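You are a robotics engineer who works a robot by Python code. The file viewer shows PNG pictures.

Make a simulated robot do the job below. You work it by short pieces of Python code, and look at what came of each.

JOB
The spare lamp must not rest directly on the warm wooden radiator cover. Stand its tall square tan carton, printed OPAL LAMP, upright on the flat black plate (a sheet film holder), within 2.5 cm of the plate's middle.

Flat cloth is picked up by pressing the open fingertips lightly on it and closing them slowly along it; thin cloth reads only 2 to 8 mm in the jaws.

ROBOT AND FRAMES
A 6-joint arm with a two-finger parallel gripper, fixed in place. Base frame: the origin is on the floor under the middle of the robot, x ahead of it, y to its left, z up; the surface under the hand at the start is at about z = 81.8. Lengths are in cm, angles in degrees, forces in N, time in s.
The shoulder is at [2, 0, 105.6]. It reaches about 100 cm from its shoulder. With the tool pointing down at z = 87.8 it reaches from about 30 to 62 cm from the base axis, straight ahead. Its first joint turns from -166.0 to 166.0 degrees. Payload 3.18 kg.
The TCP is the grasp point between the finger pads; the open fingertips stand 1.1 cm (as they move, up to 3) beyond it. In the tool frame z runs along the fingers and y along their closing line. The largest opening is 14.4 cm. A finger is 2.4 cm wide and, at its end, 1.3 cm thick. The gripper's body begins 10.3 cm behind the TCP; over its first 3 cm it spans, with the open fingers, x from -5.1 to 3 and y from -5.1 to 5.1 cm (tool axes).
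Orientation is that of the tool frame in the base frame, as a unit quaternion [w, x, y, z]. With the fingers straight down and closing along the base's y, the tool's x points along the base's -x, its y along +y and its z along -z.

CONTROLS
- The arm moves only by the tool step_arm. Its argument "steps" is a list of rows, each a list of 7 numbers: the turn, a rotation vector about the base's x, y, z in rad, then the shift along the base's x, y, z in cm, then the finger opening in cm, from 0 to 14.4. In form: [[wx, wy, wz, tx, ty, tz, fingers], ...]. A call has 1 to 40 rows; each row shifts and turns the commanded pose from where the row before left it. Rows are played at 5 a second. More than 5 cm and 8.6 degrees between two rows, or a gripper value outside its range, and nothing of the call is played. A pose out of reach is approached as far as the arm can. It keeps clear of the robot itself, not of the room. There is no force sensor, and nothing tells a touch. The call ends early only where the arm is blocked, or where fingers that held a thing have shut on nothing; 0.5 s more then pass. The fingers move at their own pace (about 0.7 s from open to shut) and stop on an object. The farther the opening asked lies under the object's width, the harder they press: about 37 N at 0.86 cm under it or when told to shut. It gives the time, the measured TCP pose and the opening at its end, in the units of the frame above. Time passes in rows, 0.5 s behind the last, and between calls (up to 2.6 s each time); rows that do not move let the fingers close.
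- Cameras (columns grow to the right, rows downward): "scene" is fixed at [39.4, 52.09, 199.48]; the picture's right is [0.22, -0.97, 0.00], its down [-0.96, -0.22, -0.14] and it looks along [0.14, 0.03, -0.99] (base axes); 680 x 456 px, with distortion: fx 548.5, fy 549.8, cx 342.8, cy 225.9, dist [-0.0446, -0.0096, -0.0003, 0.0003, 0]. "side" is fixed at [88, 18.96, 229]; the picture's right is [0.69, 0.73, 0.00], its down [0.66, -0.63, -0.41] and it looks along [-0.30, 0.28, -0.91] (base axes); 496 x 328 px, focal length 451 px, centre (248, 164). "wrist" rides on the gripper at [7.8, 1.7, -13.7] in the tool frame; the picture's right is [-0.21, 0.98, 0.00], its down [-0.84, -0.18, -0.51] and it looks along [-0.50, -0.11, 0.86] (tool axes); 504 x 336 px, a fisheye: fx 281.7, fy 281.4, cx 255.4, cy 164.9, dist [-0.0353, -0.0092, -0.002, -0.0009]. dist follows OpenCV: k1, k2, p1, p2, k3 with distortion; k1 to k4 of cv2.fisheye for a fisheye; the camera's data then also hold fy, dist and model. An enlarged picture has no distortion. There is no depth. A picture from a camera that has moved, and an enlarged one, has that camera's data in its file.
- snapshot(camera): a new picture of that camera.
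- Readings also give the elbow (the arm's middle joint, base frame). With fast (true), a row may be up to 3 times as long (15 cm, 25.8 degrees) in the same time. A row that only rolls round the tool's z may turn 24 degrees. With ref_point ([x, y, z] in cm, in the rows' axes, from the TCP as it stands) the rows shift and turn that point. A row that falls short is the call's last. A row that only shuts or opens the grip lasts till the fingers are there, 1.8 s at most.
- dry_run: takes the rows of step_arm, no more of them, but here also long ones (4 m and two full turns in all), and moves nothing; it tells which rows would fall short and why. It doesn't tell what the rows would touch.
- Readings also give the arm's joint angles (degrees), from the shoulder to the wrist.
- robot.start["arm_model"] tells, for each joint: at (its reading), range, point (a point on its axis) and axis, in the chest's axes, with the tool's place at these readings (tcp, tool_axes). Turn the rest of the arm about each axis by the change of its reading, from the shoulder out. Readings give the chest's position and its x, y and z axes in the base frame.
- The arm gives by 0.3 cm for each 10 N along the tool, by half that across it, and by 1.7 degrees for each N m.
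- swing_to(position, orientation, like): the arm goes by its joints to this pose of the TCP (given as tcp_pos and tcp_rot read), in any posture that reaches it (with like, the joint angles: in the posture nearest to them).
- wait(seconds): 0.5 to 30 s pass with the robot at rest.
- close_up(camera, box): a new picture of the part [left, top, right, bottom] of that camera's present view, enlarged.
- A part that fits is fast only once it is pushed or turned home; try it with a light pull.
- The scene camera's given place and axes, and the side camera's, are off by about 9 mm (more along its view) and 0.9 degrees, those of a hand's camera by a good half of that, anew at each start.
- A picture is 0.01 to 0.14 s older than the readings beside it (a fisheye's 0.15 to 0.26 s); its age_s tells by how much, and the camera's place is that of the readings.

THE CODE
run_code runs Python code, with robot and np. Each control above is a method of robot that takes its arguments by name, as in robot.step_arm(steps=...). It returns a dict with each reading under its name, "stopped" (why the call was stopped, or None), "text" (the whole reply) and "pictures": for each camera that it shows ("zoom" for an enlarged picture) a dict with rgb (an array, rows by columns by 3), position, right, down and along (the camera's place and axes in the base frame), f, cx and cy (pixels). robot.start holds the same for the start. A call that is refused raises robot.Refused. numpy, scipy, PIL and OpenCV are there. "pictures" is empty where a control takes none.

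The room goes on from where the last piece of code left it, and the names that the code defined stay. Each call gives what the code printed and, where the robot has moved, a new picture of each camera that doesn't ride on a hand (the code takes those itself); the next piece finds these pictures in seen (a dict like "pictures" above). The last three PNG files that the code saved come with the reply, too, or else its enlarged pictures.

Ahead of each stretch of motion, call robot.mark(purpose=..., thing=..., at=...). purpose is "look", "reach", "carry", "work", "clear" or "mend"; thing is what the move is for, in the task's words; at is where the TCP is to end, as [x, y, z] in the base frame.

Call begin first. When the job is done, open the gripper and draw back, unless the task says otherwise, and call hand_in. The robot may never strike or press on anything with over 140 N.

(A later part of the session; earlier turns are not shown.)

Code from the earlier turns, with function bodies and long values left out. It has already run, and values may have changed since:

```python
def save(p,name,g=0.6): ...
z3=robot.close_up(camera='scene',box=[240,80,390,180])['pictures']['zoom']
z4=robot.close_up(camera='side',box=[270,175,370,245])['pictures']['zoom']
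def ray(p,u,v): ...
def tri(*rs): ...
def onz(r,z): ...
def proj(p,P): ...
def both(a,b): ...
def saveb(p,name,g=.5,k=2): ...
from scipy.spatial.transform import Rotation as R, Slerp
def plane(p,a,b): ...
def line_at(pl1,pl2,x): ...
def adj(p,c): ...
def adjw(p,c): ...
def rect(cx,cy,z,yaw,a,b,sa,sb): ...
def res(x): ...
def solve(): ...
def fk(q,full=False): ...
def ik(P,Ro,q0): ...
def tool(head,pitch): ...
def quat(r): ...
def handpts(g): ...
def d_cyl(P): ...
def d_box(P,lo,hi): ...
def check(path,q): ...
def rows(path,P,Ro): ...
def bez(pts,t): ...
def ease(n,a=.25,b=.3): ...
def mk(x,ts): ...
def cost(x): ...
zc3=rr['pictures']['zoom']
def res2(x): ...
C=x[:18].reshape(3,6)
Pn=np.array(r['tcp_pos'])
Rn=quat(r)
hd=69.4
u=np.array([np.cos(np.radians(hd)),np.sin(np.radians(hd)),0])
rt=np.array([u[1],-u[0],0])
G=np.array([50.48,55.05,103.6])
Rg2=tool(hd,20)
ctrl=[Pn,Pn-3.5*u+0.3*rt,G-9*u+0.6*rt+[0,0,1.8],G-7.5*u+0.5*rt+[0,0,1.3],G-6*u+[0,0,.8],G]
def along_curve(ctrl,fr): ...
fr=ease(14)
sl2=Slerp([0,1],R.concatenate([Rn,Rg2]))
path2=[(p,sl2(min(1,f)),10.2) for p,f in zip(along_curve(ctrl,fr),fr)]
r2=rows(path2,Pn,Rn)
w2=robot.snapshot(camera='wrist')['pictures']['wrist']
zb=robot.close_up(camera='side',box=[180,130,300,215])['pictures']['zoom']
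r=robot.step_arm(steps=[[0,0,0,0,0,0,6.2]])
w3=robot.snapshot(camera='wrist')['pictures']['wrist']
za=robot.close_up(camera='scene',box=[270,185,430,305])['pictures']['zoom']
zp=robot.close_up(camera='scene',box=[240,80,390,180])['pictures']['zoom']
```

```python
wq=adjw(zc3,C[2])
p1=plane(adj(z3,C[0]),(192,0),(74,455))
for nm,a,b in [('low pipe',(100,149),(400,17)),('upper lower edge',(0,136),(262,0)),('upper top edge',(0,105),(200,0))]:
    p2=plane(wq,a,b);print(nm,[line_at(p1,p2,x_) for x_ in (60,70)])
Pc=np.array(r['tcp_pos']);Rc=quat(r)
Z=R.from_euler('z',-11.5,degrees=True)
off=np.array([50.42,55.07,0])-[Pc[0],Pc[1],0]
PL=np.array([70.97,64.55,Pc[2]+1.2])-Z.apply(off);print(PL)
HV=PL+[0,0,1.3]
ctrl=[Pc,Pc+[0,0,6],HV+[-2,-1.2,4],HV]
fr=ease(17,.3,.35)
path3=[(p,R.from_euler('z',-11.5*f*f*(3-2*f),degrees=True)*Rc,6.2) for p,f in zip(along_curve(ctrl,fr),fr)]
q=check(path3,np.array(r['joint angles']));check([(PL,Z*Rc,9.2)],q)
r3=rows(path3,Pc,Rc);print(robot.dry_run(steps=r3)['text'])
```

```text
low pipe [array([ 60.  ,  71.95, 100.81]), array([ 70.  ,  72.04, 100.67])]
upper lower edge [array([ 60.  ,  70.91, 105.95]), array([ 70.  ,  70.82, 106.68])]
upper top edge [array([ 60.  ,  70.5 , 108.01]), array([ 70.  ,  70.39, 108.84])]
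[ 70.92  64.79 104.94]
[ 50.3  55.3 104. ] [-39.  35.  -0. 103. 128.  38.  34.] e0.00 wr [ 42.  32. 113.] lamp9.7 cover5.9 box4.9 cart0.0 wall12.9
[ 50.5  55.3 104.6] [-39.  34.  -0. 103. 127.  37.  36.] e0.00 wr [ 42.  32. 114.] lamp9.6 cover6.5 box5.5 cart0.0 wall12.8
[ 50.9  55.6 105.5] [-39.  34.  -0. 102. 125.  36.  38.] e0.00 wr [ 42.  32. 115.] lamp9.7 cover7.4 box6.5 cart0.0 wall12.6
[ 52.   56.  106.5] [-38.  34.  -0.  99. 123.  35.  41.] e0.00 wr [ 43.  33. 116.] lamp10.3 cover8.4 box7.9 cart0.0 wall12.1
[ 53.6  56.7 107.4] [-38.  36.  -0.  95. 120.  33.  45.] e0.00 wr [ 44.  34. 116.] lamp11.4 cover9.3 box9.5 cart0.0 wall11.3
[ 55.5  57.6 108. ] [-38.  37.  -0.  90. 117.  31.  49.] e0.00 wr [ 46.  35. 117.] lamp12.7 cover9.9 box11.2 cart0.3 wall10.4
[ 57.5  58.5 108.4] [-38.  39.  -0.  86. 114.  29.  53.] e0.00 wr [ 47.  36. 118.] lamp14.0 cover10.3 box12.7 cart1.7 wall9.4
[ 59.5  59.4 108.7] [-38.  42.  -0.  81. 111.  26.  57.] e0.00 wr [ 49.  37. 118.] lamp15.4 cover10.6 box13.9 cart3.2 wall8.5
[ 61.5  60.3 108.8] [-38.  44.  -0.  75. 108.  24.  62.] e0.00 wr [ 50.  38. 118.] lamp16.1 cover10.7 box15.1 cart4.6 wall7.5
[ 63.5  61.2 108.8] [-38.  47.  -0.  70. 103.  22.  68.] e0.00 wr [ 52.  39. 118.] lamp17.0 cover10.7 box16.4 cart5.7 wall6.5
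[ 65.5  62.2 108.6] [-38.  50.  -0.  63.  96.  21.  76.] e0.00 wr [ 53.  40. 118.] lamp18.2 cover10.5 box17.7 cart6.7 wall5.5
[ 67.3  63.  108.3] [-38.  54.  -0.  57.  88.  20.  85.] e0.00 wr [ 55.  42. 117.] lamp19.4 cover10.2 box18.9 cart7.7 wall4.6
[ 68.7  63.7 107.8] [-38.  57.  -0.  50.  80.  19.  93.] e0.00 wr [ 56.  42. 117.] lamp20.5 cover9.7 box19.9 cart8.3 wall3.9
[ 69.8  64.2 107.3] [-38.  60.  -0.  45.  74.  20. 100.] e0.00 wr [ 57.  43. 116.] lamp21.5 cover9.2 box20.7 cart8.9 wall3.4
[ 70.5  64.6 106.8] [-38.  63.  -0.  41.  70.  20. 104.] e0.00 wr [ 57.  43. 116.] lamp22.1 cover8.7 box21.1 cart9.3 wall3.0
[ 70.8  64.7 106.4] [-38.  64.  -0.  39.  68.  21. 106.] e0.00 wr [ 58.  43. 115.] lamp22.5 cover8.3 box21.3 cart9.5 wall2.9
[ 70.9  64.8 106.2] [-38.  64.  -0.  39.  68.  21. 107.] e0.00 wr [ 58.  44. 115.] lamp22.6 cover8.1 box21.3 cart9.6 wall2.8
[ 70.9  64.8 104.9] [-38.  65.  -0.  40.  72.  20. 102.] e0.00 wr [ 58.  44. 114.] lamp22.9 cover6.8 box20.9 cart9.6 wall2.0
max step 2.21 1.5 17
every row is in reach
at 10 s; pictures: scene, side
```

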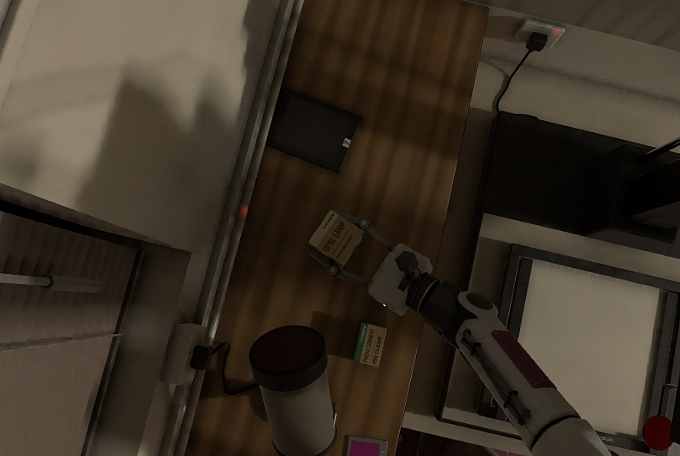

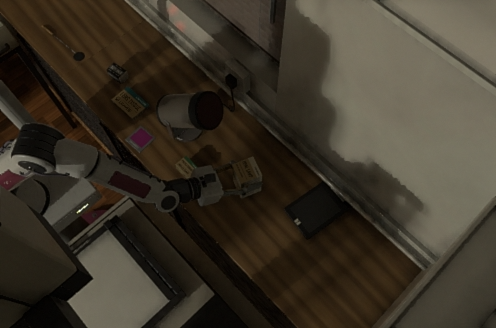

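```python
robot.mark(purpose='carry',thing='OPAL LAMP carton onto the flat black plate',at=[float(v) for v in PL])
r=robot.step_arm(steps=r3);print(r['text'],r['stopped'])
w4=robot.snapshot(camera='wrist')['pictures']['wrist']
za=robot.close_up(camera='scene',box=[240,70,390,180])['pictures']['zoom']
zb=robot.close_up(camera='side',box=[270,170,370,245])['pictures']['zoom']
saveb(w4,'a.png',.6);saveb(za,'b.png',.5,1.5);saveb(zb,'c.png')
```

```text
t: 13.3
tcp_pos: [71.14, 64.66, 106.49]
tcp_rot: [-0.277, 0.718, 0.397, 0.501]
finger_gap: 6.69
joint angles: [-38.0, 64.0, 0.0, 39.0, 66.8, 20.3, 107.5]
elbow: [31.1, 22.94, 119.74]
joints allow a turn about the tool's z of: [60.0, -280.0]
chest position: [-0.03, 0.0, 105.6]
chest axes: [[1.0, 0.0, 0.0], [0.0, 1.0, 0.0], [0.0, 0.0, 1.0]] None
at 13 s; pictures: scene, side, a.png, b.png, c.png
```

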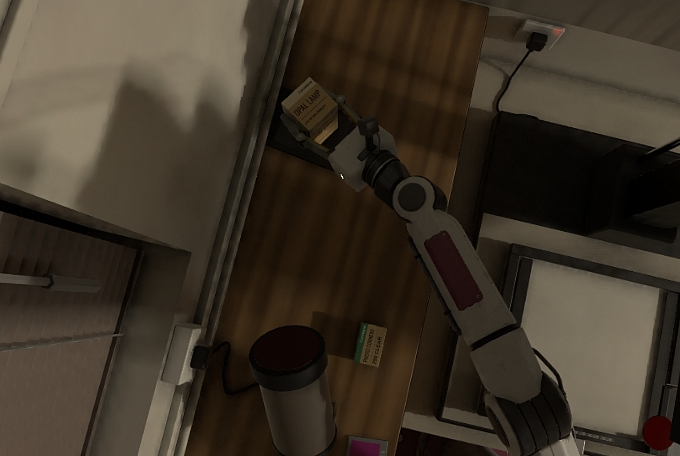

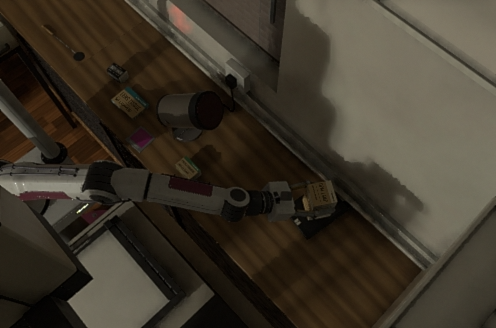

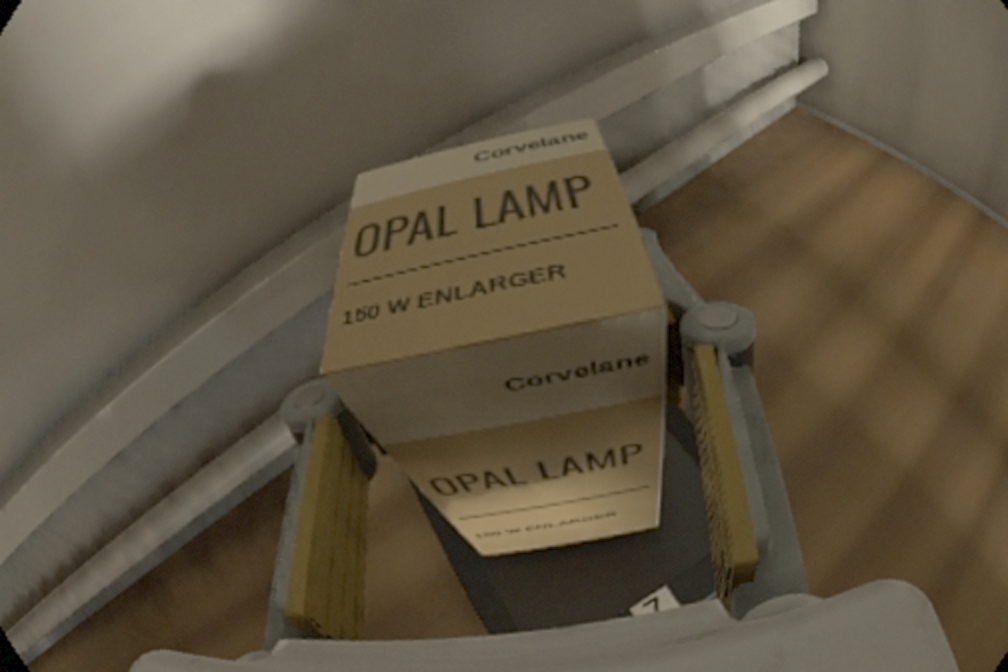

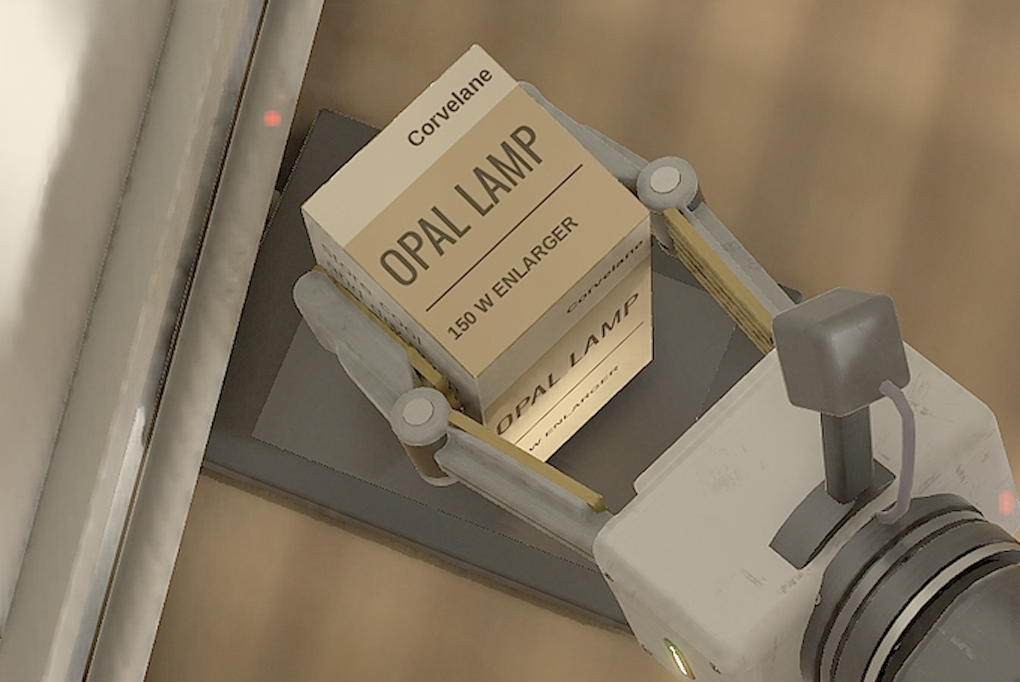

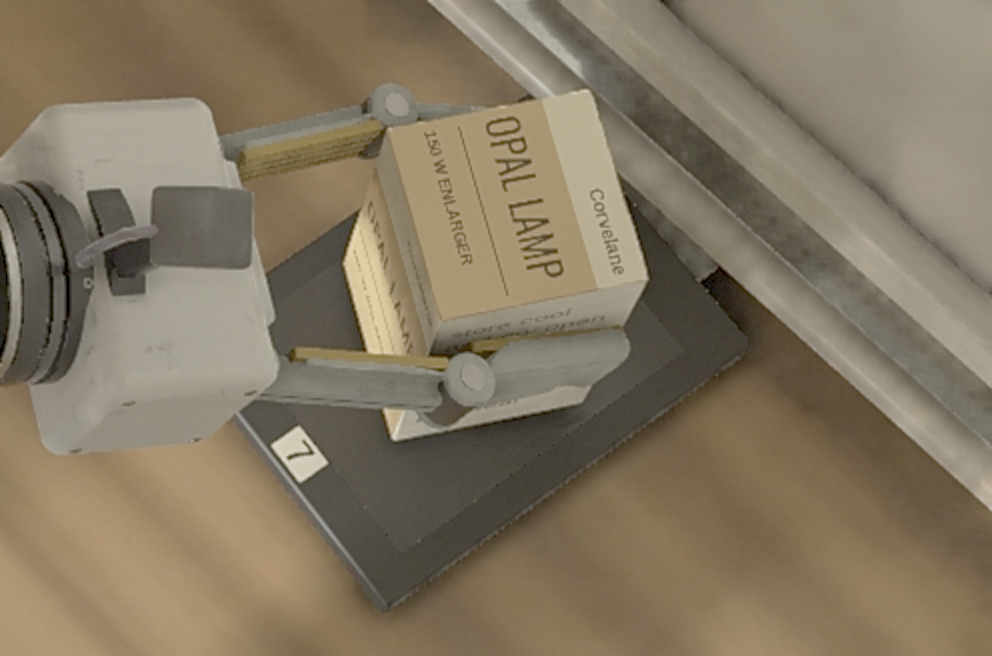

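```python
def T2(a,b): return tri(ray(adj(za,C[0]),a[0]/1.5,a[1]/1.5),ray(adj(zb,C[1]),b[0]/2,b[1]/2))
tops=[T2(a,b) for a,b in [((476,43),(648,279)),((301,208),(591,89)),((473,379),(386,131)),((650,213),(441,321))]]
print(tops,np.mean([t[0] for t in tops],0))
print('bottom',T2((653,359),(393,441)))
print('plate corner',T2((323,109),(749,341)),onz(ray(adj(zb,C[1]),403/2,553/2),96.67),onz(ray(adj(z4,C[1]),197,272),96.67))
Pn=np.array(r['tcp_pos']);Rn=quat(r);print(np.degrees((Z*Rc*Rn.inv()).as_rotvec()))
```

```text
[(array([ 75.52,  65.69, 110.68]), [0.01, 0.01]), (array([ 69.9 ,  69.22, 110.59]), [0.02, 0.02]), (array([ 66.33,  63.49, 110.45]), [0.06, 0.06]), (array([ 71.94,  59.95, 110.61]), [0.02, 0.02])] [ 70.92  64.59 110.58]
bottom (array([72.03, 59.91, 98.06]), [0.01, 0.01])
plate corner (array([78.01, 72.03, 96.71]), [0.01, 0.01]) [74.83 57.66 96.67] [74.74 57.65 96.67]
[0.41 0.21 0.21]
at 13 s; pictures: none, as the robot has not moved
```

```python
rv=(Z*Rc*Rn.inv()).as_rotvec()
r=robot.step_arm(steps=[[*map(float,rv*d/1.55),0,0,-d,6.2] for d in (0.4,0.5,0.35,0.2,0.1)]);print(r['text'],r['stopped'])
w5=robot.snapshot(camera='wrist')['pictures']['wrist']
za=robot.close_up(camera='scene',box=[240,70,390,180])['pictures']['zoom']
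zb=robot.close_up(camera='side',box=[270,170,370,245])['pictures']['zoom']
saveb(w5,'a.png',.6);saveb(za,'b.png',.5,1.5);saveb(zb,'c.png')
```

```text
t: 14.7
tcp_pos: [71.02, 64.56, 104.97]
tcp_rot: [-0.282, 0.715, 0.397, 0.501]
finger_gap: 6.69
joint angles: [-37.8, 64.8, 0.0, 40.3, 73.7, 20.3, 100.4]
elbow: [31.37, 22.62, 118.79]
joints allow a turn about the tool's z of: [70.0, -270.0]
chest position: [-0.03, 0.0, 105.6]
chest axes: [[1.0, 0.0, 0.0], [0.0, 1.0, 0.0], [0.0, 0.0, 1.0]] None
at 15 s; pictures: scene, side, a.png, b.png, c.png
```

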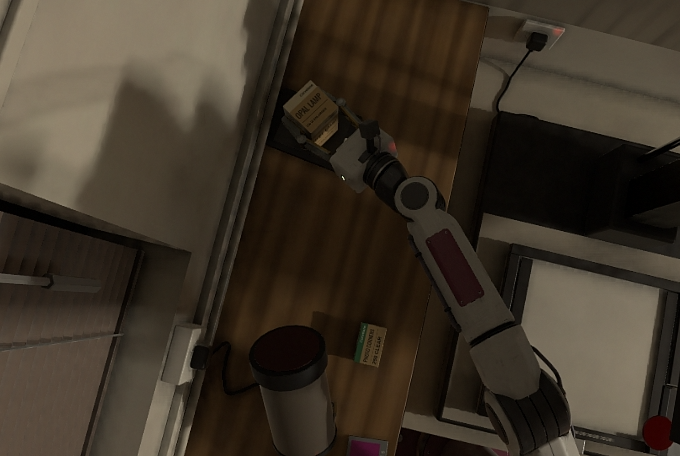

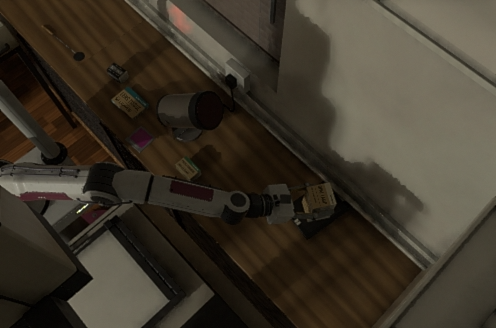

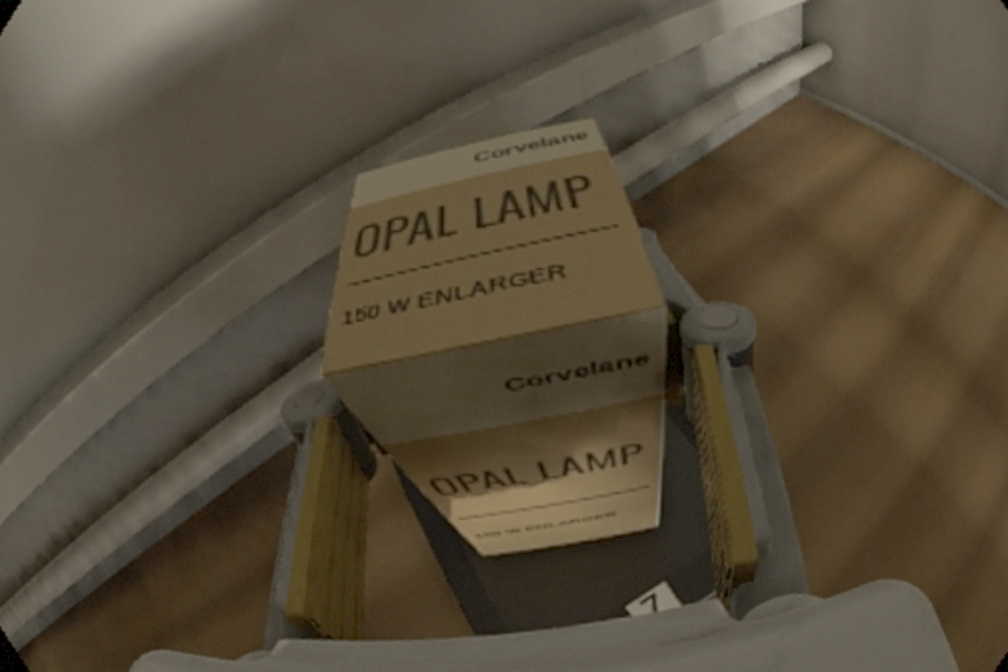

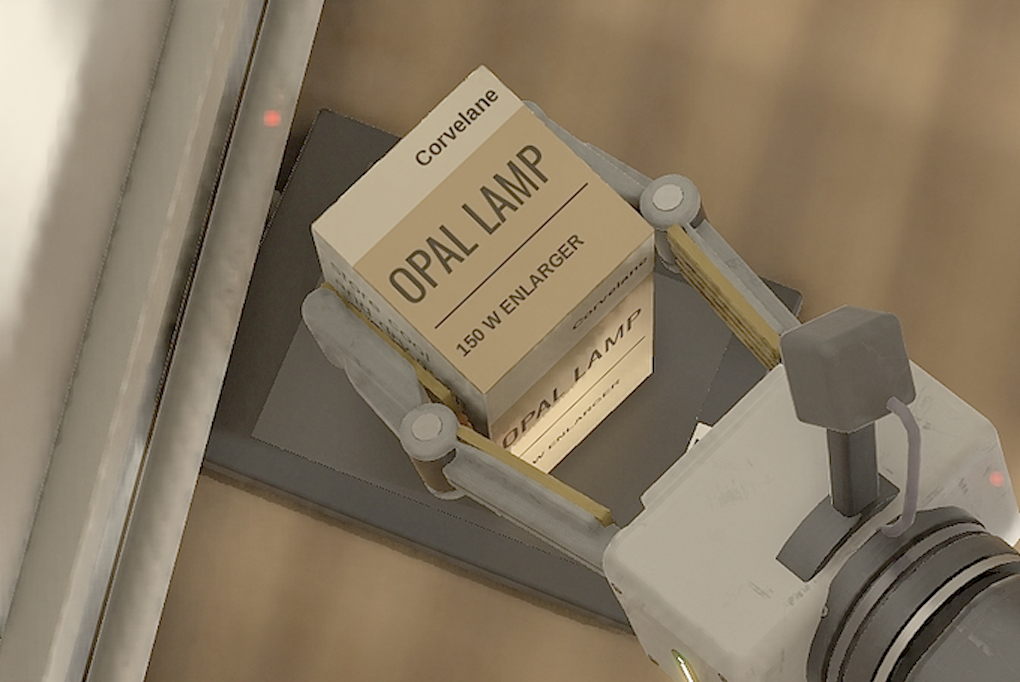

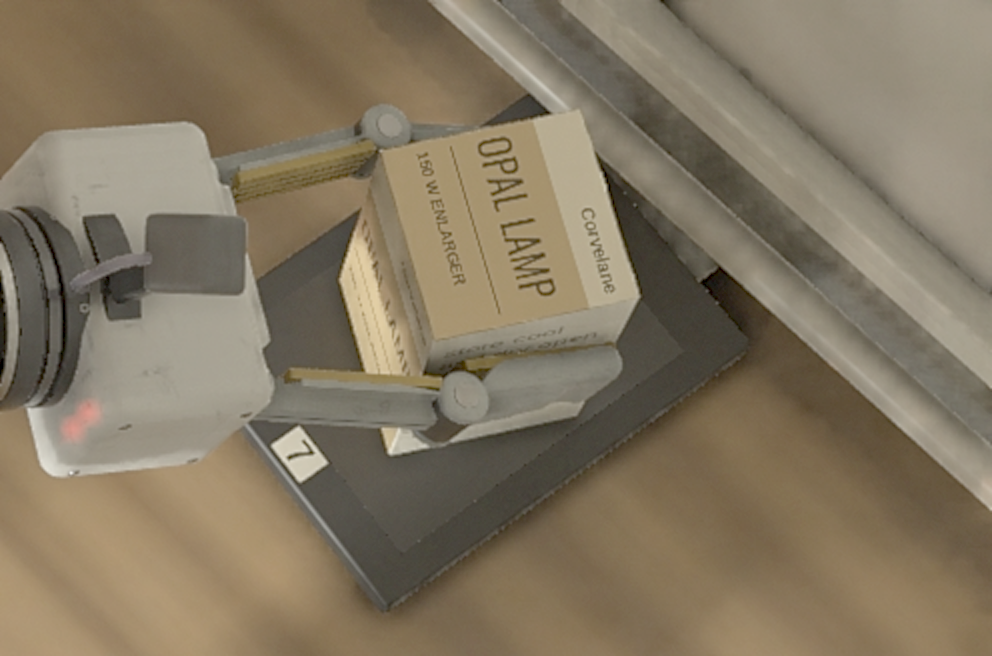

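```python
b=T2((653,373),(390,456));print('bottom',b)
Pn=np.array(r['tcp_pos']);Rn=quat(r)
uz=Rn.apply([0,0,1]);uh=np.r_[uz[:2]/np.linalg.norm(uz[:2]),0]
END=Pn-15*uh+[0,0,4]
fr=ease(10,.35,.3)
path4=[(p,Rn,9.3 if f<.6 else min(14.4,9.3+5.1*(f-.5)/.4)) for p,f in zip(along_curve([Pn,Pn-7*uh+[0,0,1],END],fr),fr)]
check(path4,np.array(r['joint angles']))
r4=[[0,0,0,0,0,0,9.3]]+rows(path4,Pn,Rn)
if abs(b[0][2]-96.67)<0.3:
    robot.mark(purpose='clear',thing='OPAL LAMP carton on the black plate',at=[float(v) for v in END])
    r=robot.step_arm(steps=r4);print(r['text'],r['stopped'])
    w6=robot.snapshot(camera='wrist')['pictures']['wrist']
    za=robot.close_up(camera='scene',box=[240,70,390,180])['pictures']['zoom']
    zb=robot.close_up(camera='side',box=[270,170,370,245])['pictures']['zoom']
    saveb(w6,'a.png',.6);saveb(za,'b.png',.5,1.5);saveb(zb,'c.png')
```

```text
bottom (array([72.12, 59.94, 96.43]), [0.0, 0.0])
[ 70.9  64.3 105. ] [-38.  64.  -0.  42.  76.  20.  98.] e0.00 wr [ 58.  43. 114.] lamp23.0 cover6.9 box20.7 cart9.8 wall2.5
[ 70.3  63.5 105.2] [-37.  61.  -0.  47.  83.  20.  91.] e0.00 wr [ 57.  42. 114.] lamp22.6 cover7.1 box20.2 cart9.7 wall3.3
[ 69.5  62.1 105.5] [-37.  58.  -0.  54.  92.  20.  81.] e0.00 wr [ 56.  41. 114.] lamp22.1 cover7.4 box19.3 cart9.7 wall4.7
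[ 68.3  60.2 105.9] [-36.  53.  -0.  62. 101.  21.  71.] e0.00 wr [ 55.  39. 115.] lamp21.5 cover7.8 box18.3 cart9.4 wall6.6
[ 67.2  58.3 106.5] [-35.  50.  -0.  69. 107.  23.  63.] e0.00 wr [ 54.  37. 116.] lamp21.0 cover8.4 box17.5 cart8.9 wall8.5
[ 66.   56.4 107.1] [-35.  46.  -0.  75. 112.  24.  58.] e0.00 wr [ 53.  35. 116.] lamp20.7 cover9.0 box16.8 cart7.7 wall10.0
[ 64.9  54.5 107.8] [-34.  43.  -0.  80. 115.  26.  55.] e0.00 wr [ 52.  33. 117.] lamp19.8 cover9.7 box16.3 cart6.4 wall11.3
[ 63.9  53.  108.4] [-33.  40.   0.  84. 116.  27.  52.] e0.00 wr [ 51.  32. 117.] lamp18.3 cover10.3 box16.0 cart5.4 wall12.5
[ 63.4  52.1 108.8] [-32.  38.   0.  87. 117.  27.  51.] e0.00 wr [ 50.  31. 118.] lamp17.8 cover10.7 box16.0 cart5.2 wall13.4
[ 63.2  51.8 109. ] [-32.  38.   0.  87. 117.  28.  51.] e0.00 wr [ 50.  30. 118.] lamp17.6 cover10.9 box16.0 cart5.2 wall13.7
max step 2.29 0.0 10
t: 17.7
tcp_pos: [63.15, 51.9, 108.56]
tcp_rot: [-0.28, 0.717, 0.395, 0.502]
finger_gap: 14.37
joint angles: [-32.5, 38.2, 0.0, 87.4, 118.2, 27.5, 49.9]
elbow: [25.19, 14.47, 134.11]
joints allow a turn about the tool's z of: [120.0, -220.0]
chest position: [-0.03, 0.0, 105.6]
chest axes: [[1.0, 0.0, 0.0], [0.0, 1.0, 0.0], [0.0, 0.0, 1.0]] None
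at 18 s; pictures: scene, side, a.png, b.png, c.png
```

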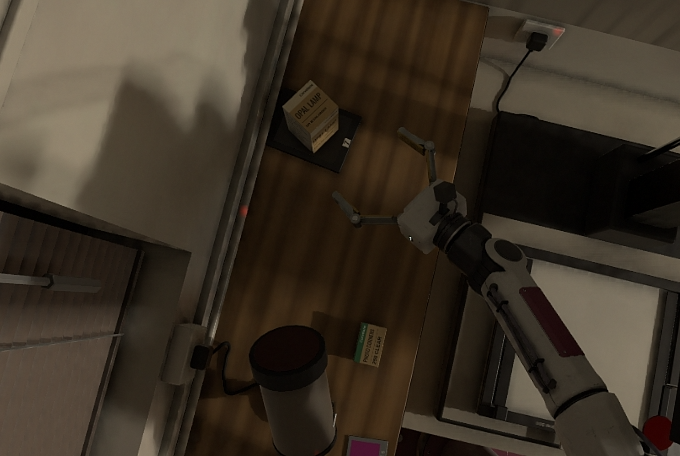

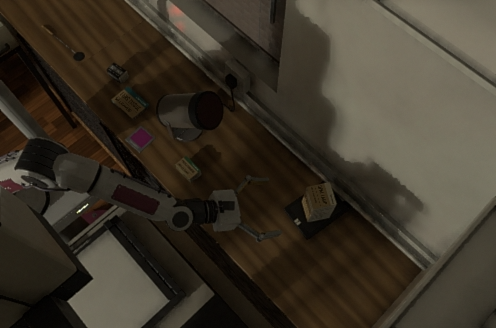

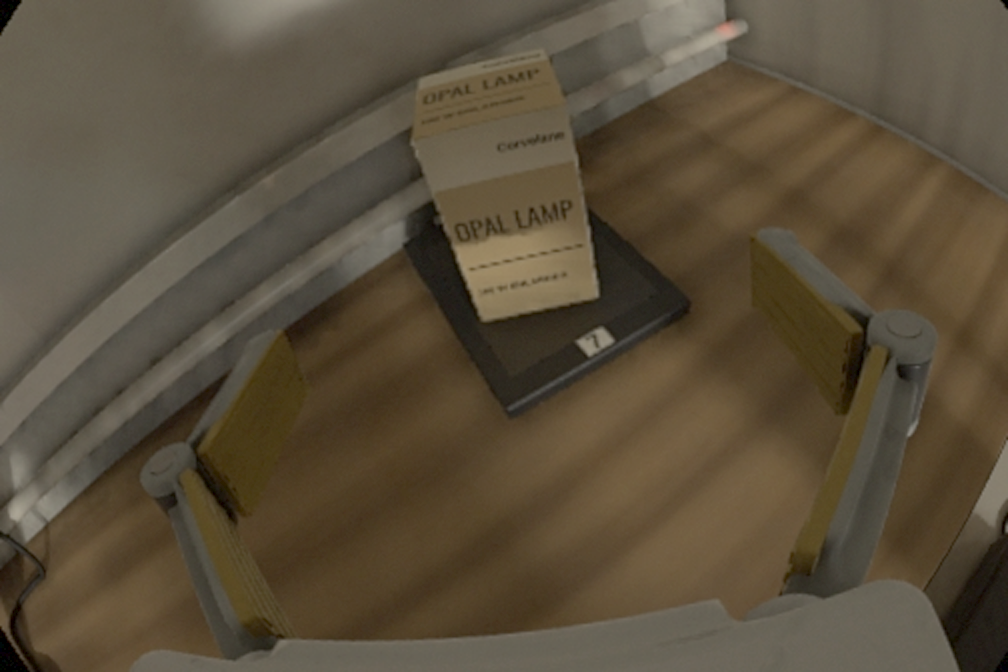

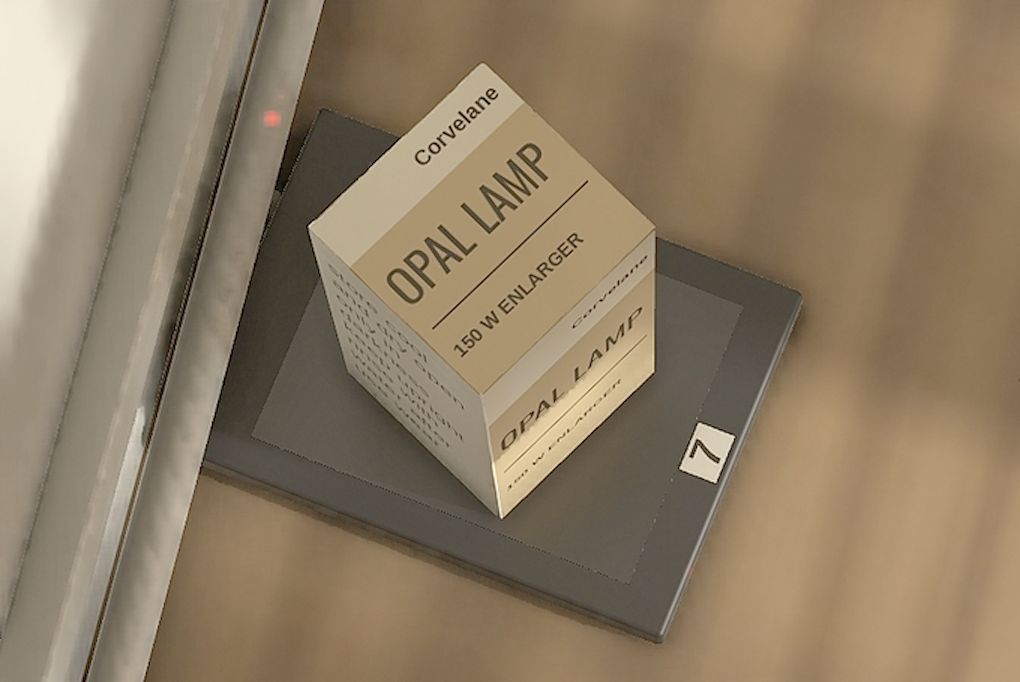

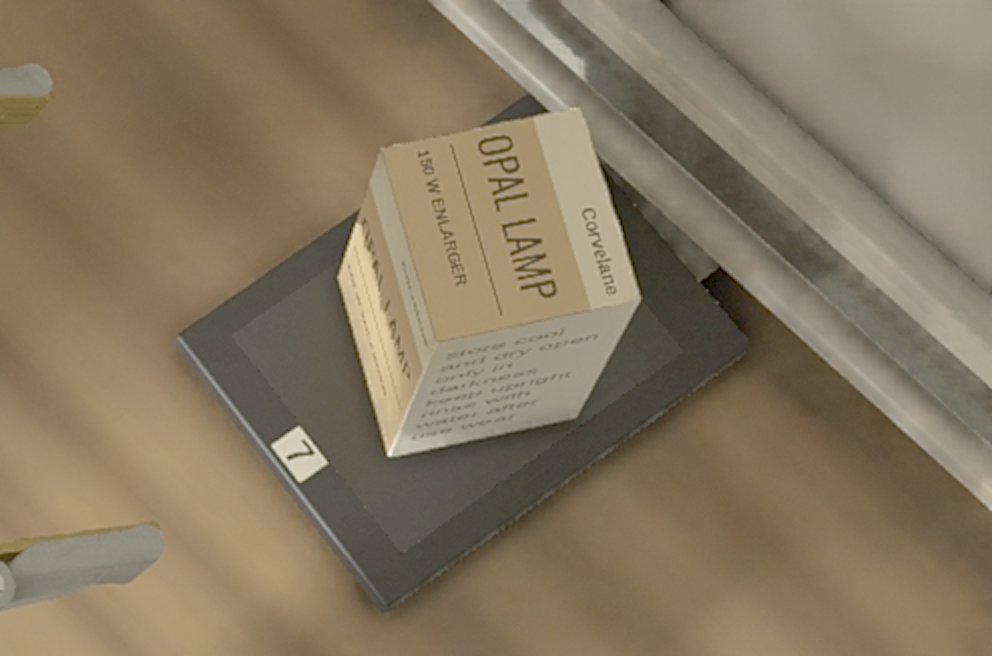

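```python
zq=adj(za,C[0]);f=lambda a,b:onz(ray(zq,a/1.5,b/1.5),96.67)
cb=(f(346,371)+f(655,372))/2;pm=(f(251,437)+f(743,306))/2
print(cb,pm,np.linalg.norm(cb-pm))
```

```text
[70.98 64.55 96.67] [70.97 64.64 96.67] 0.08631338250816828
at 18 s; pictures: none, as the robot has not moved
```

Request:
hand_in()

```text
Handed in.
```

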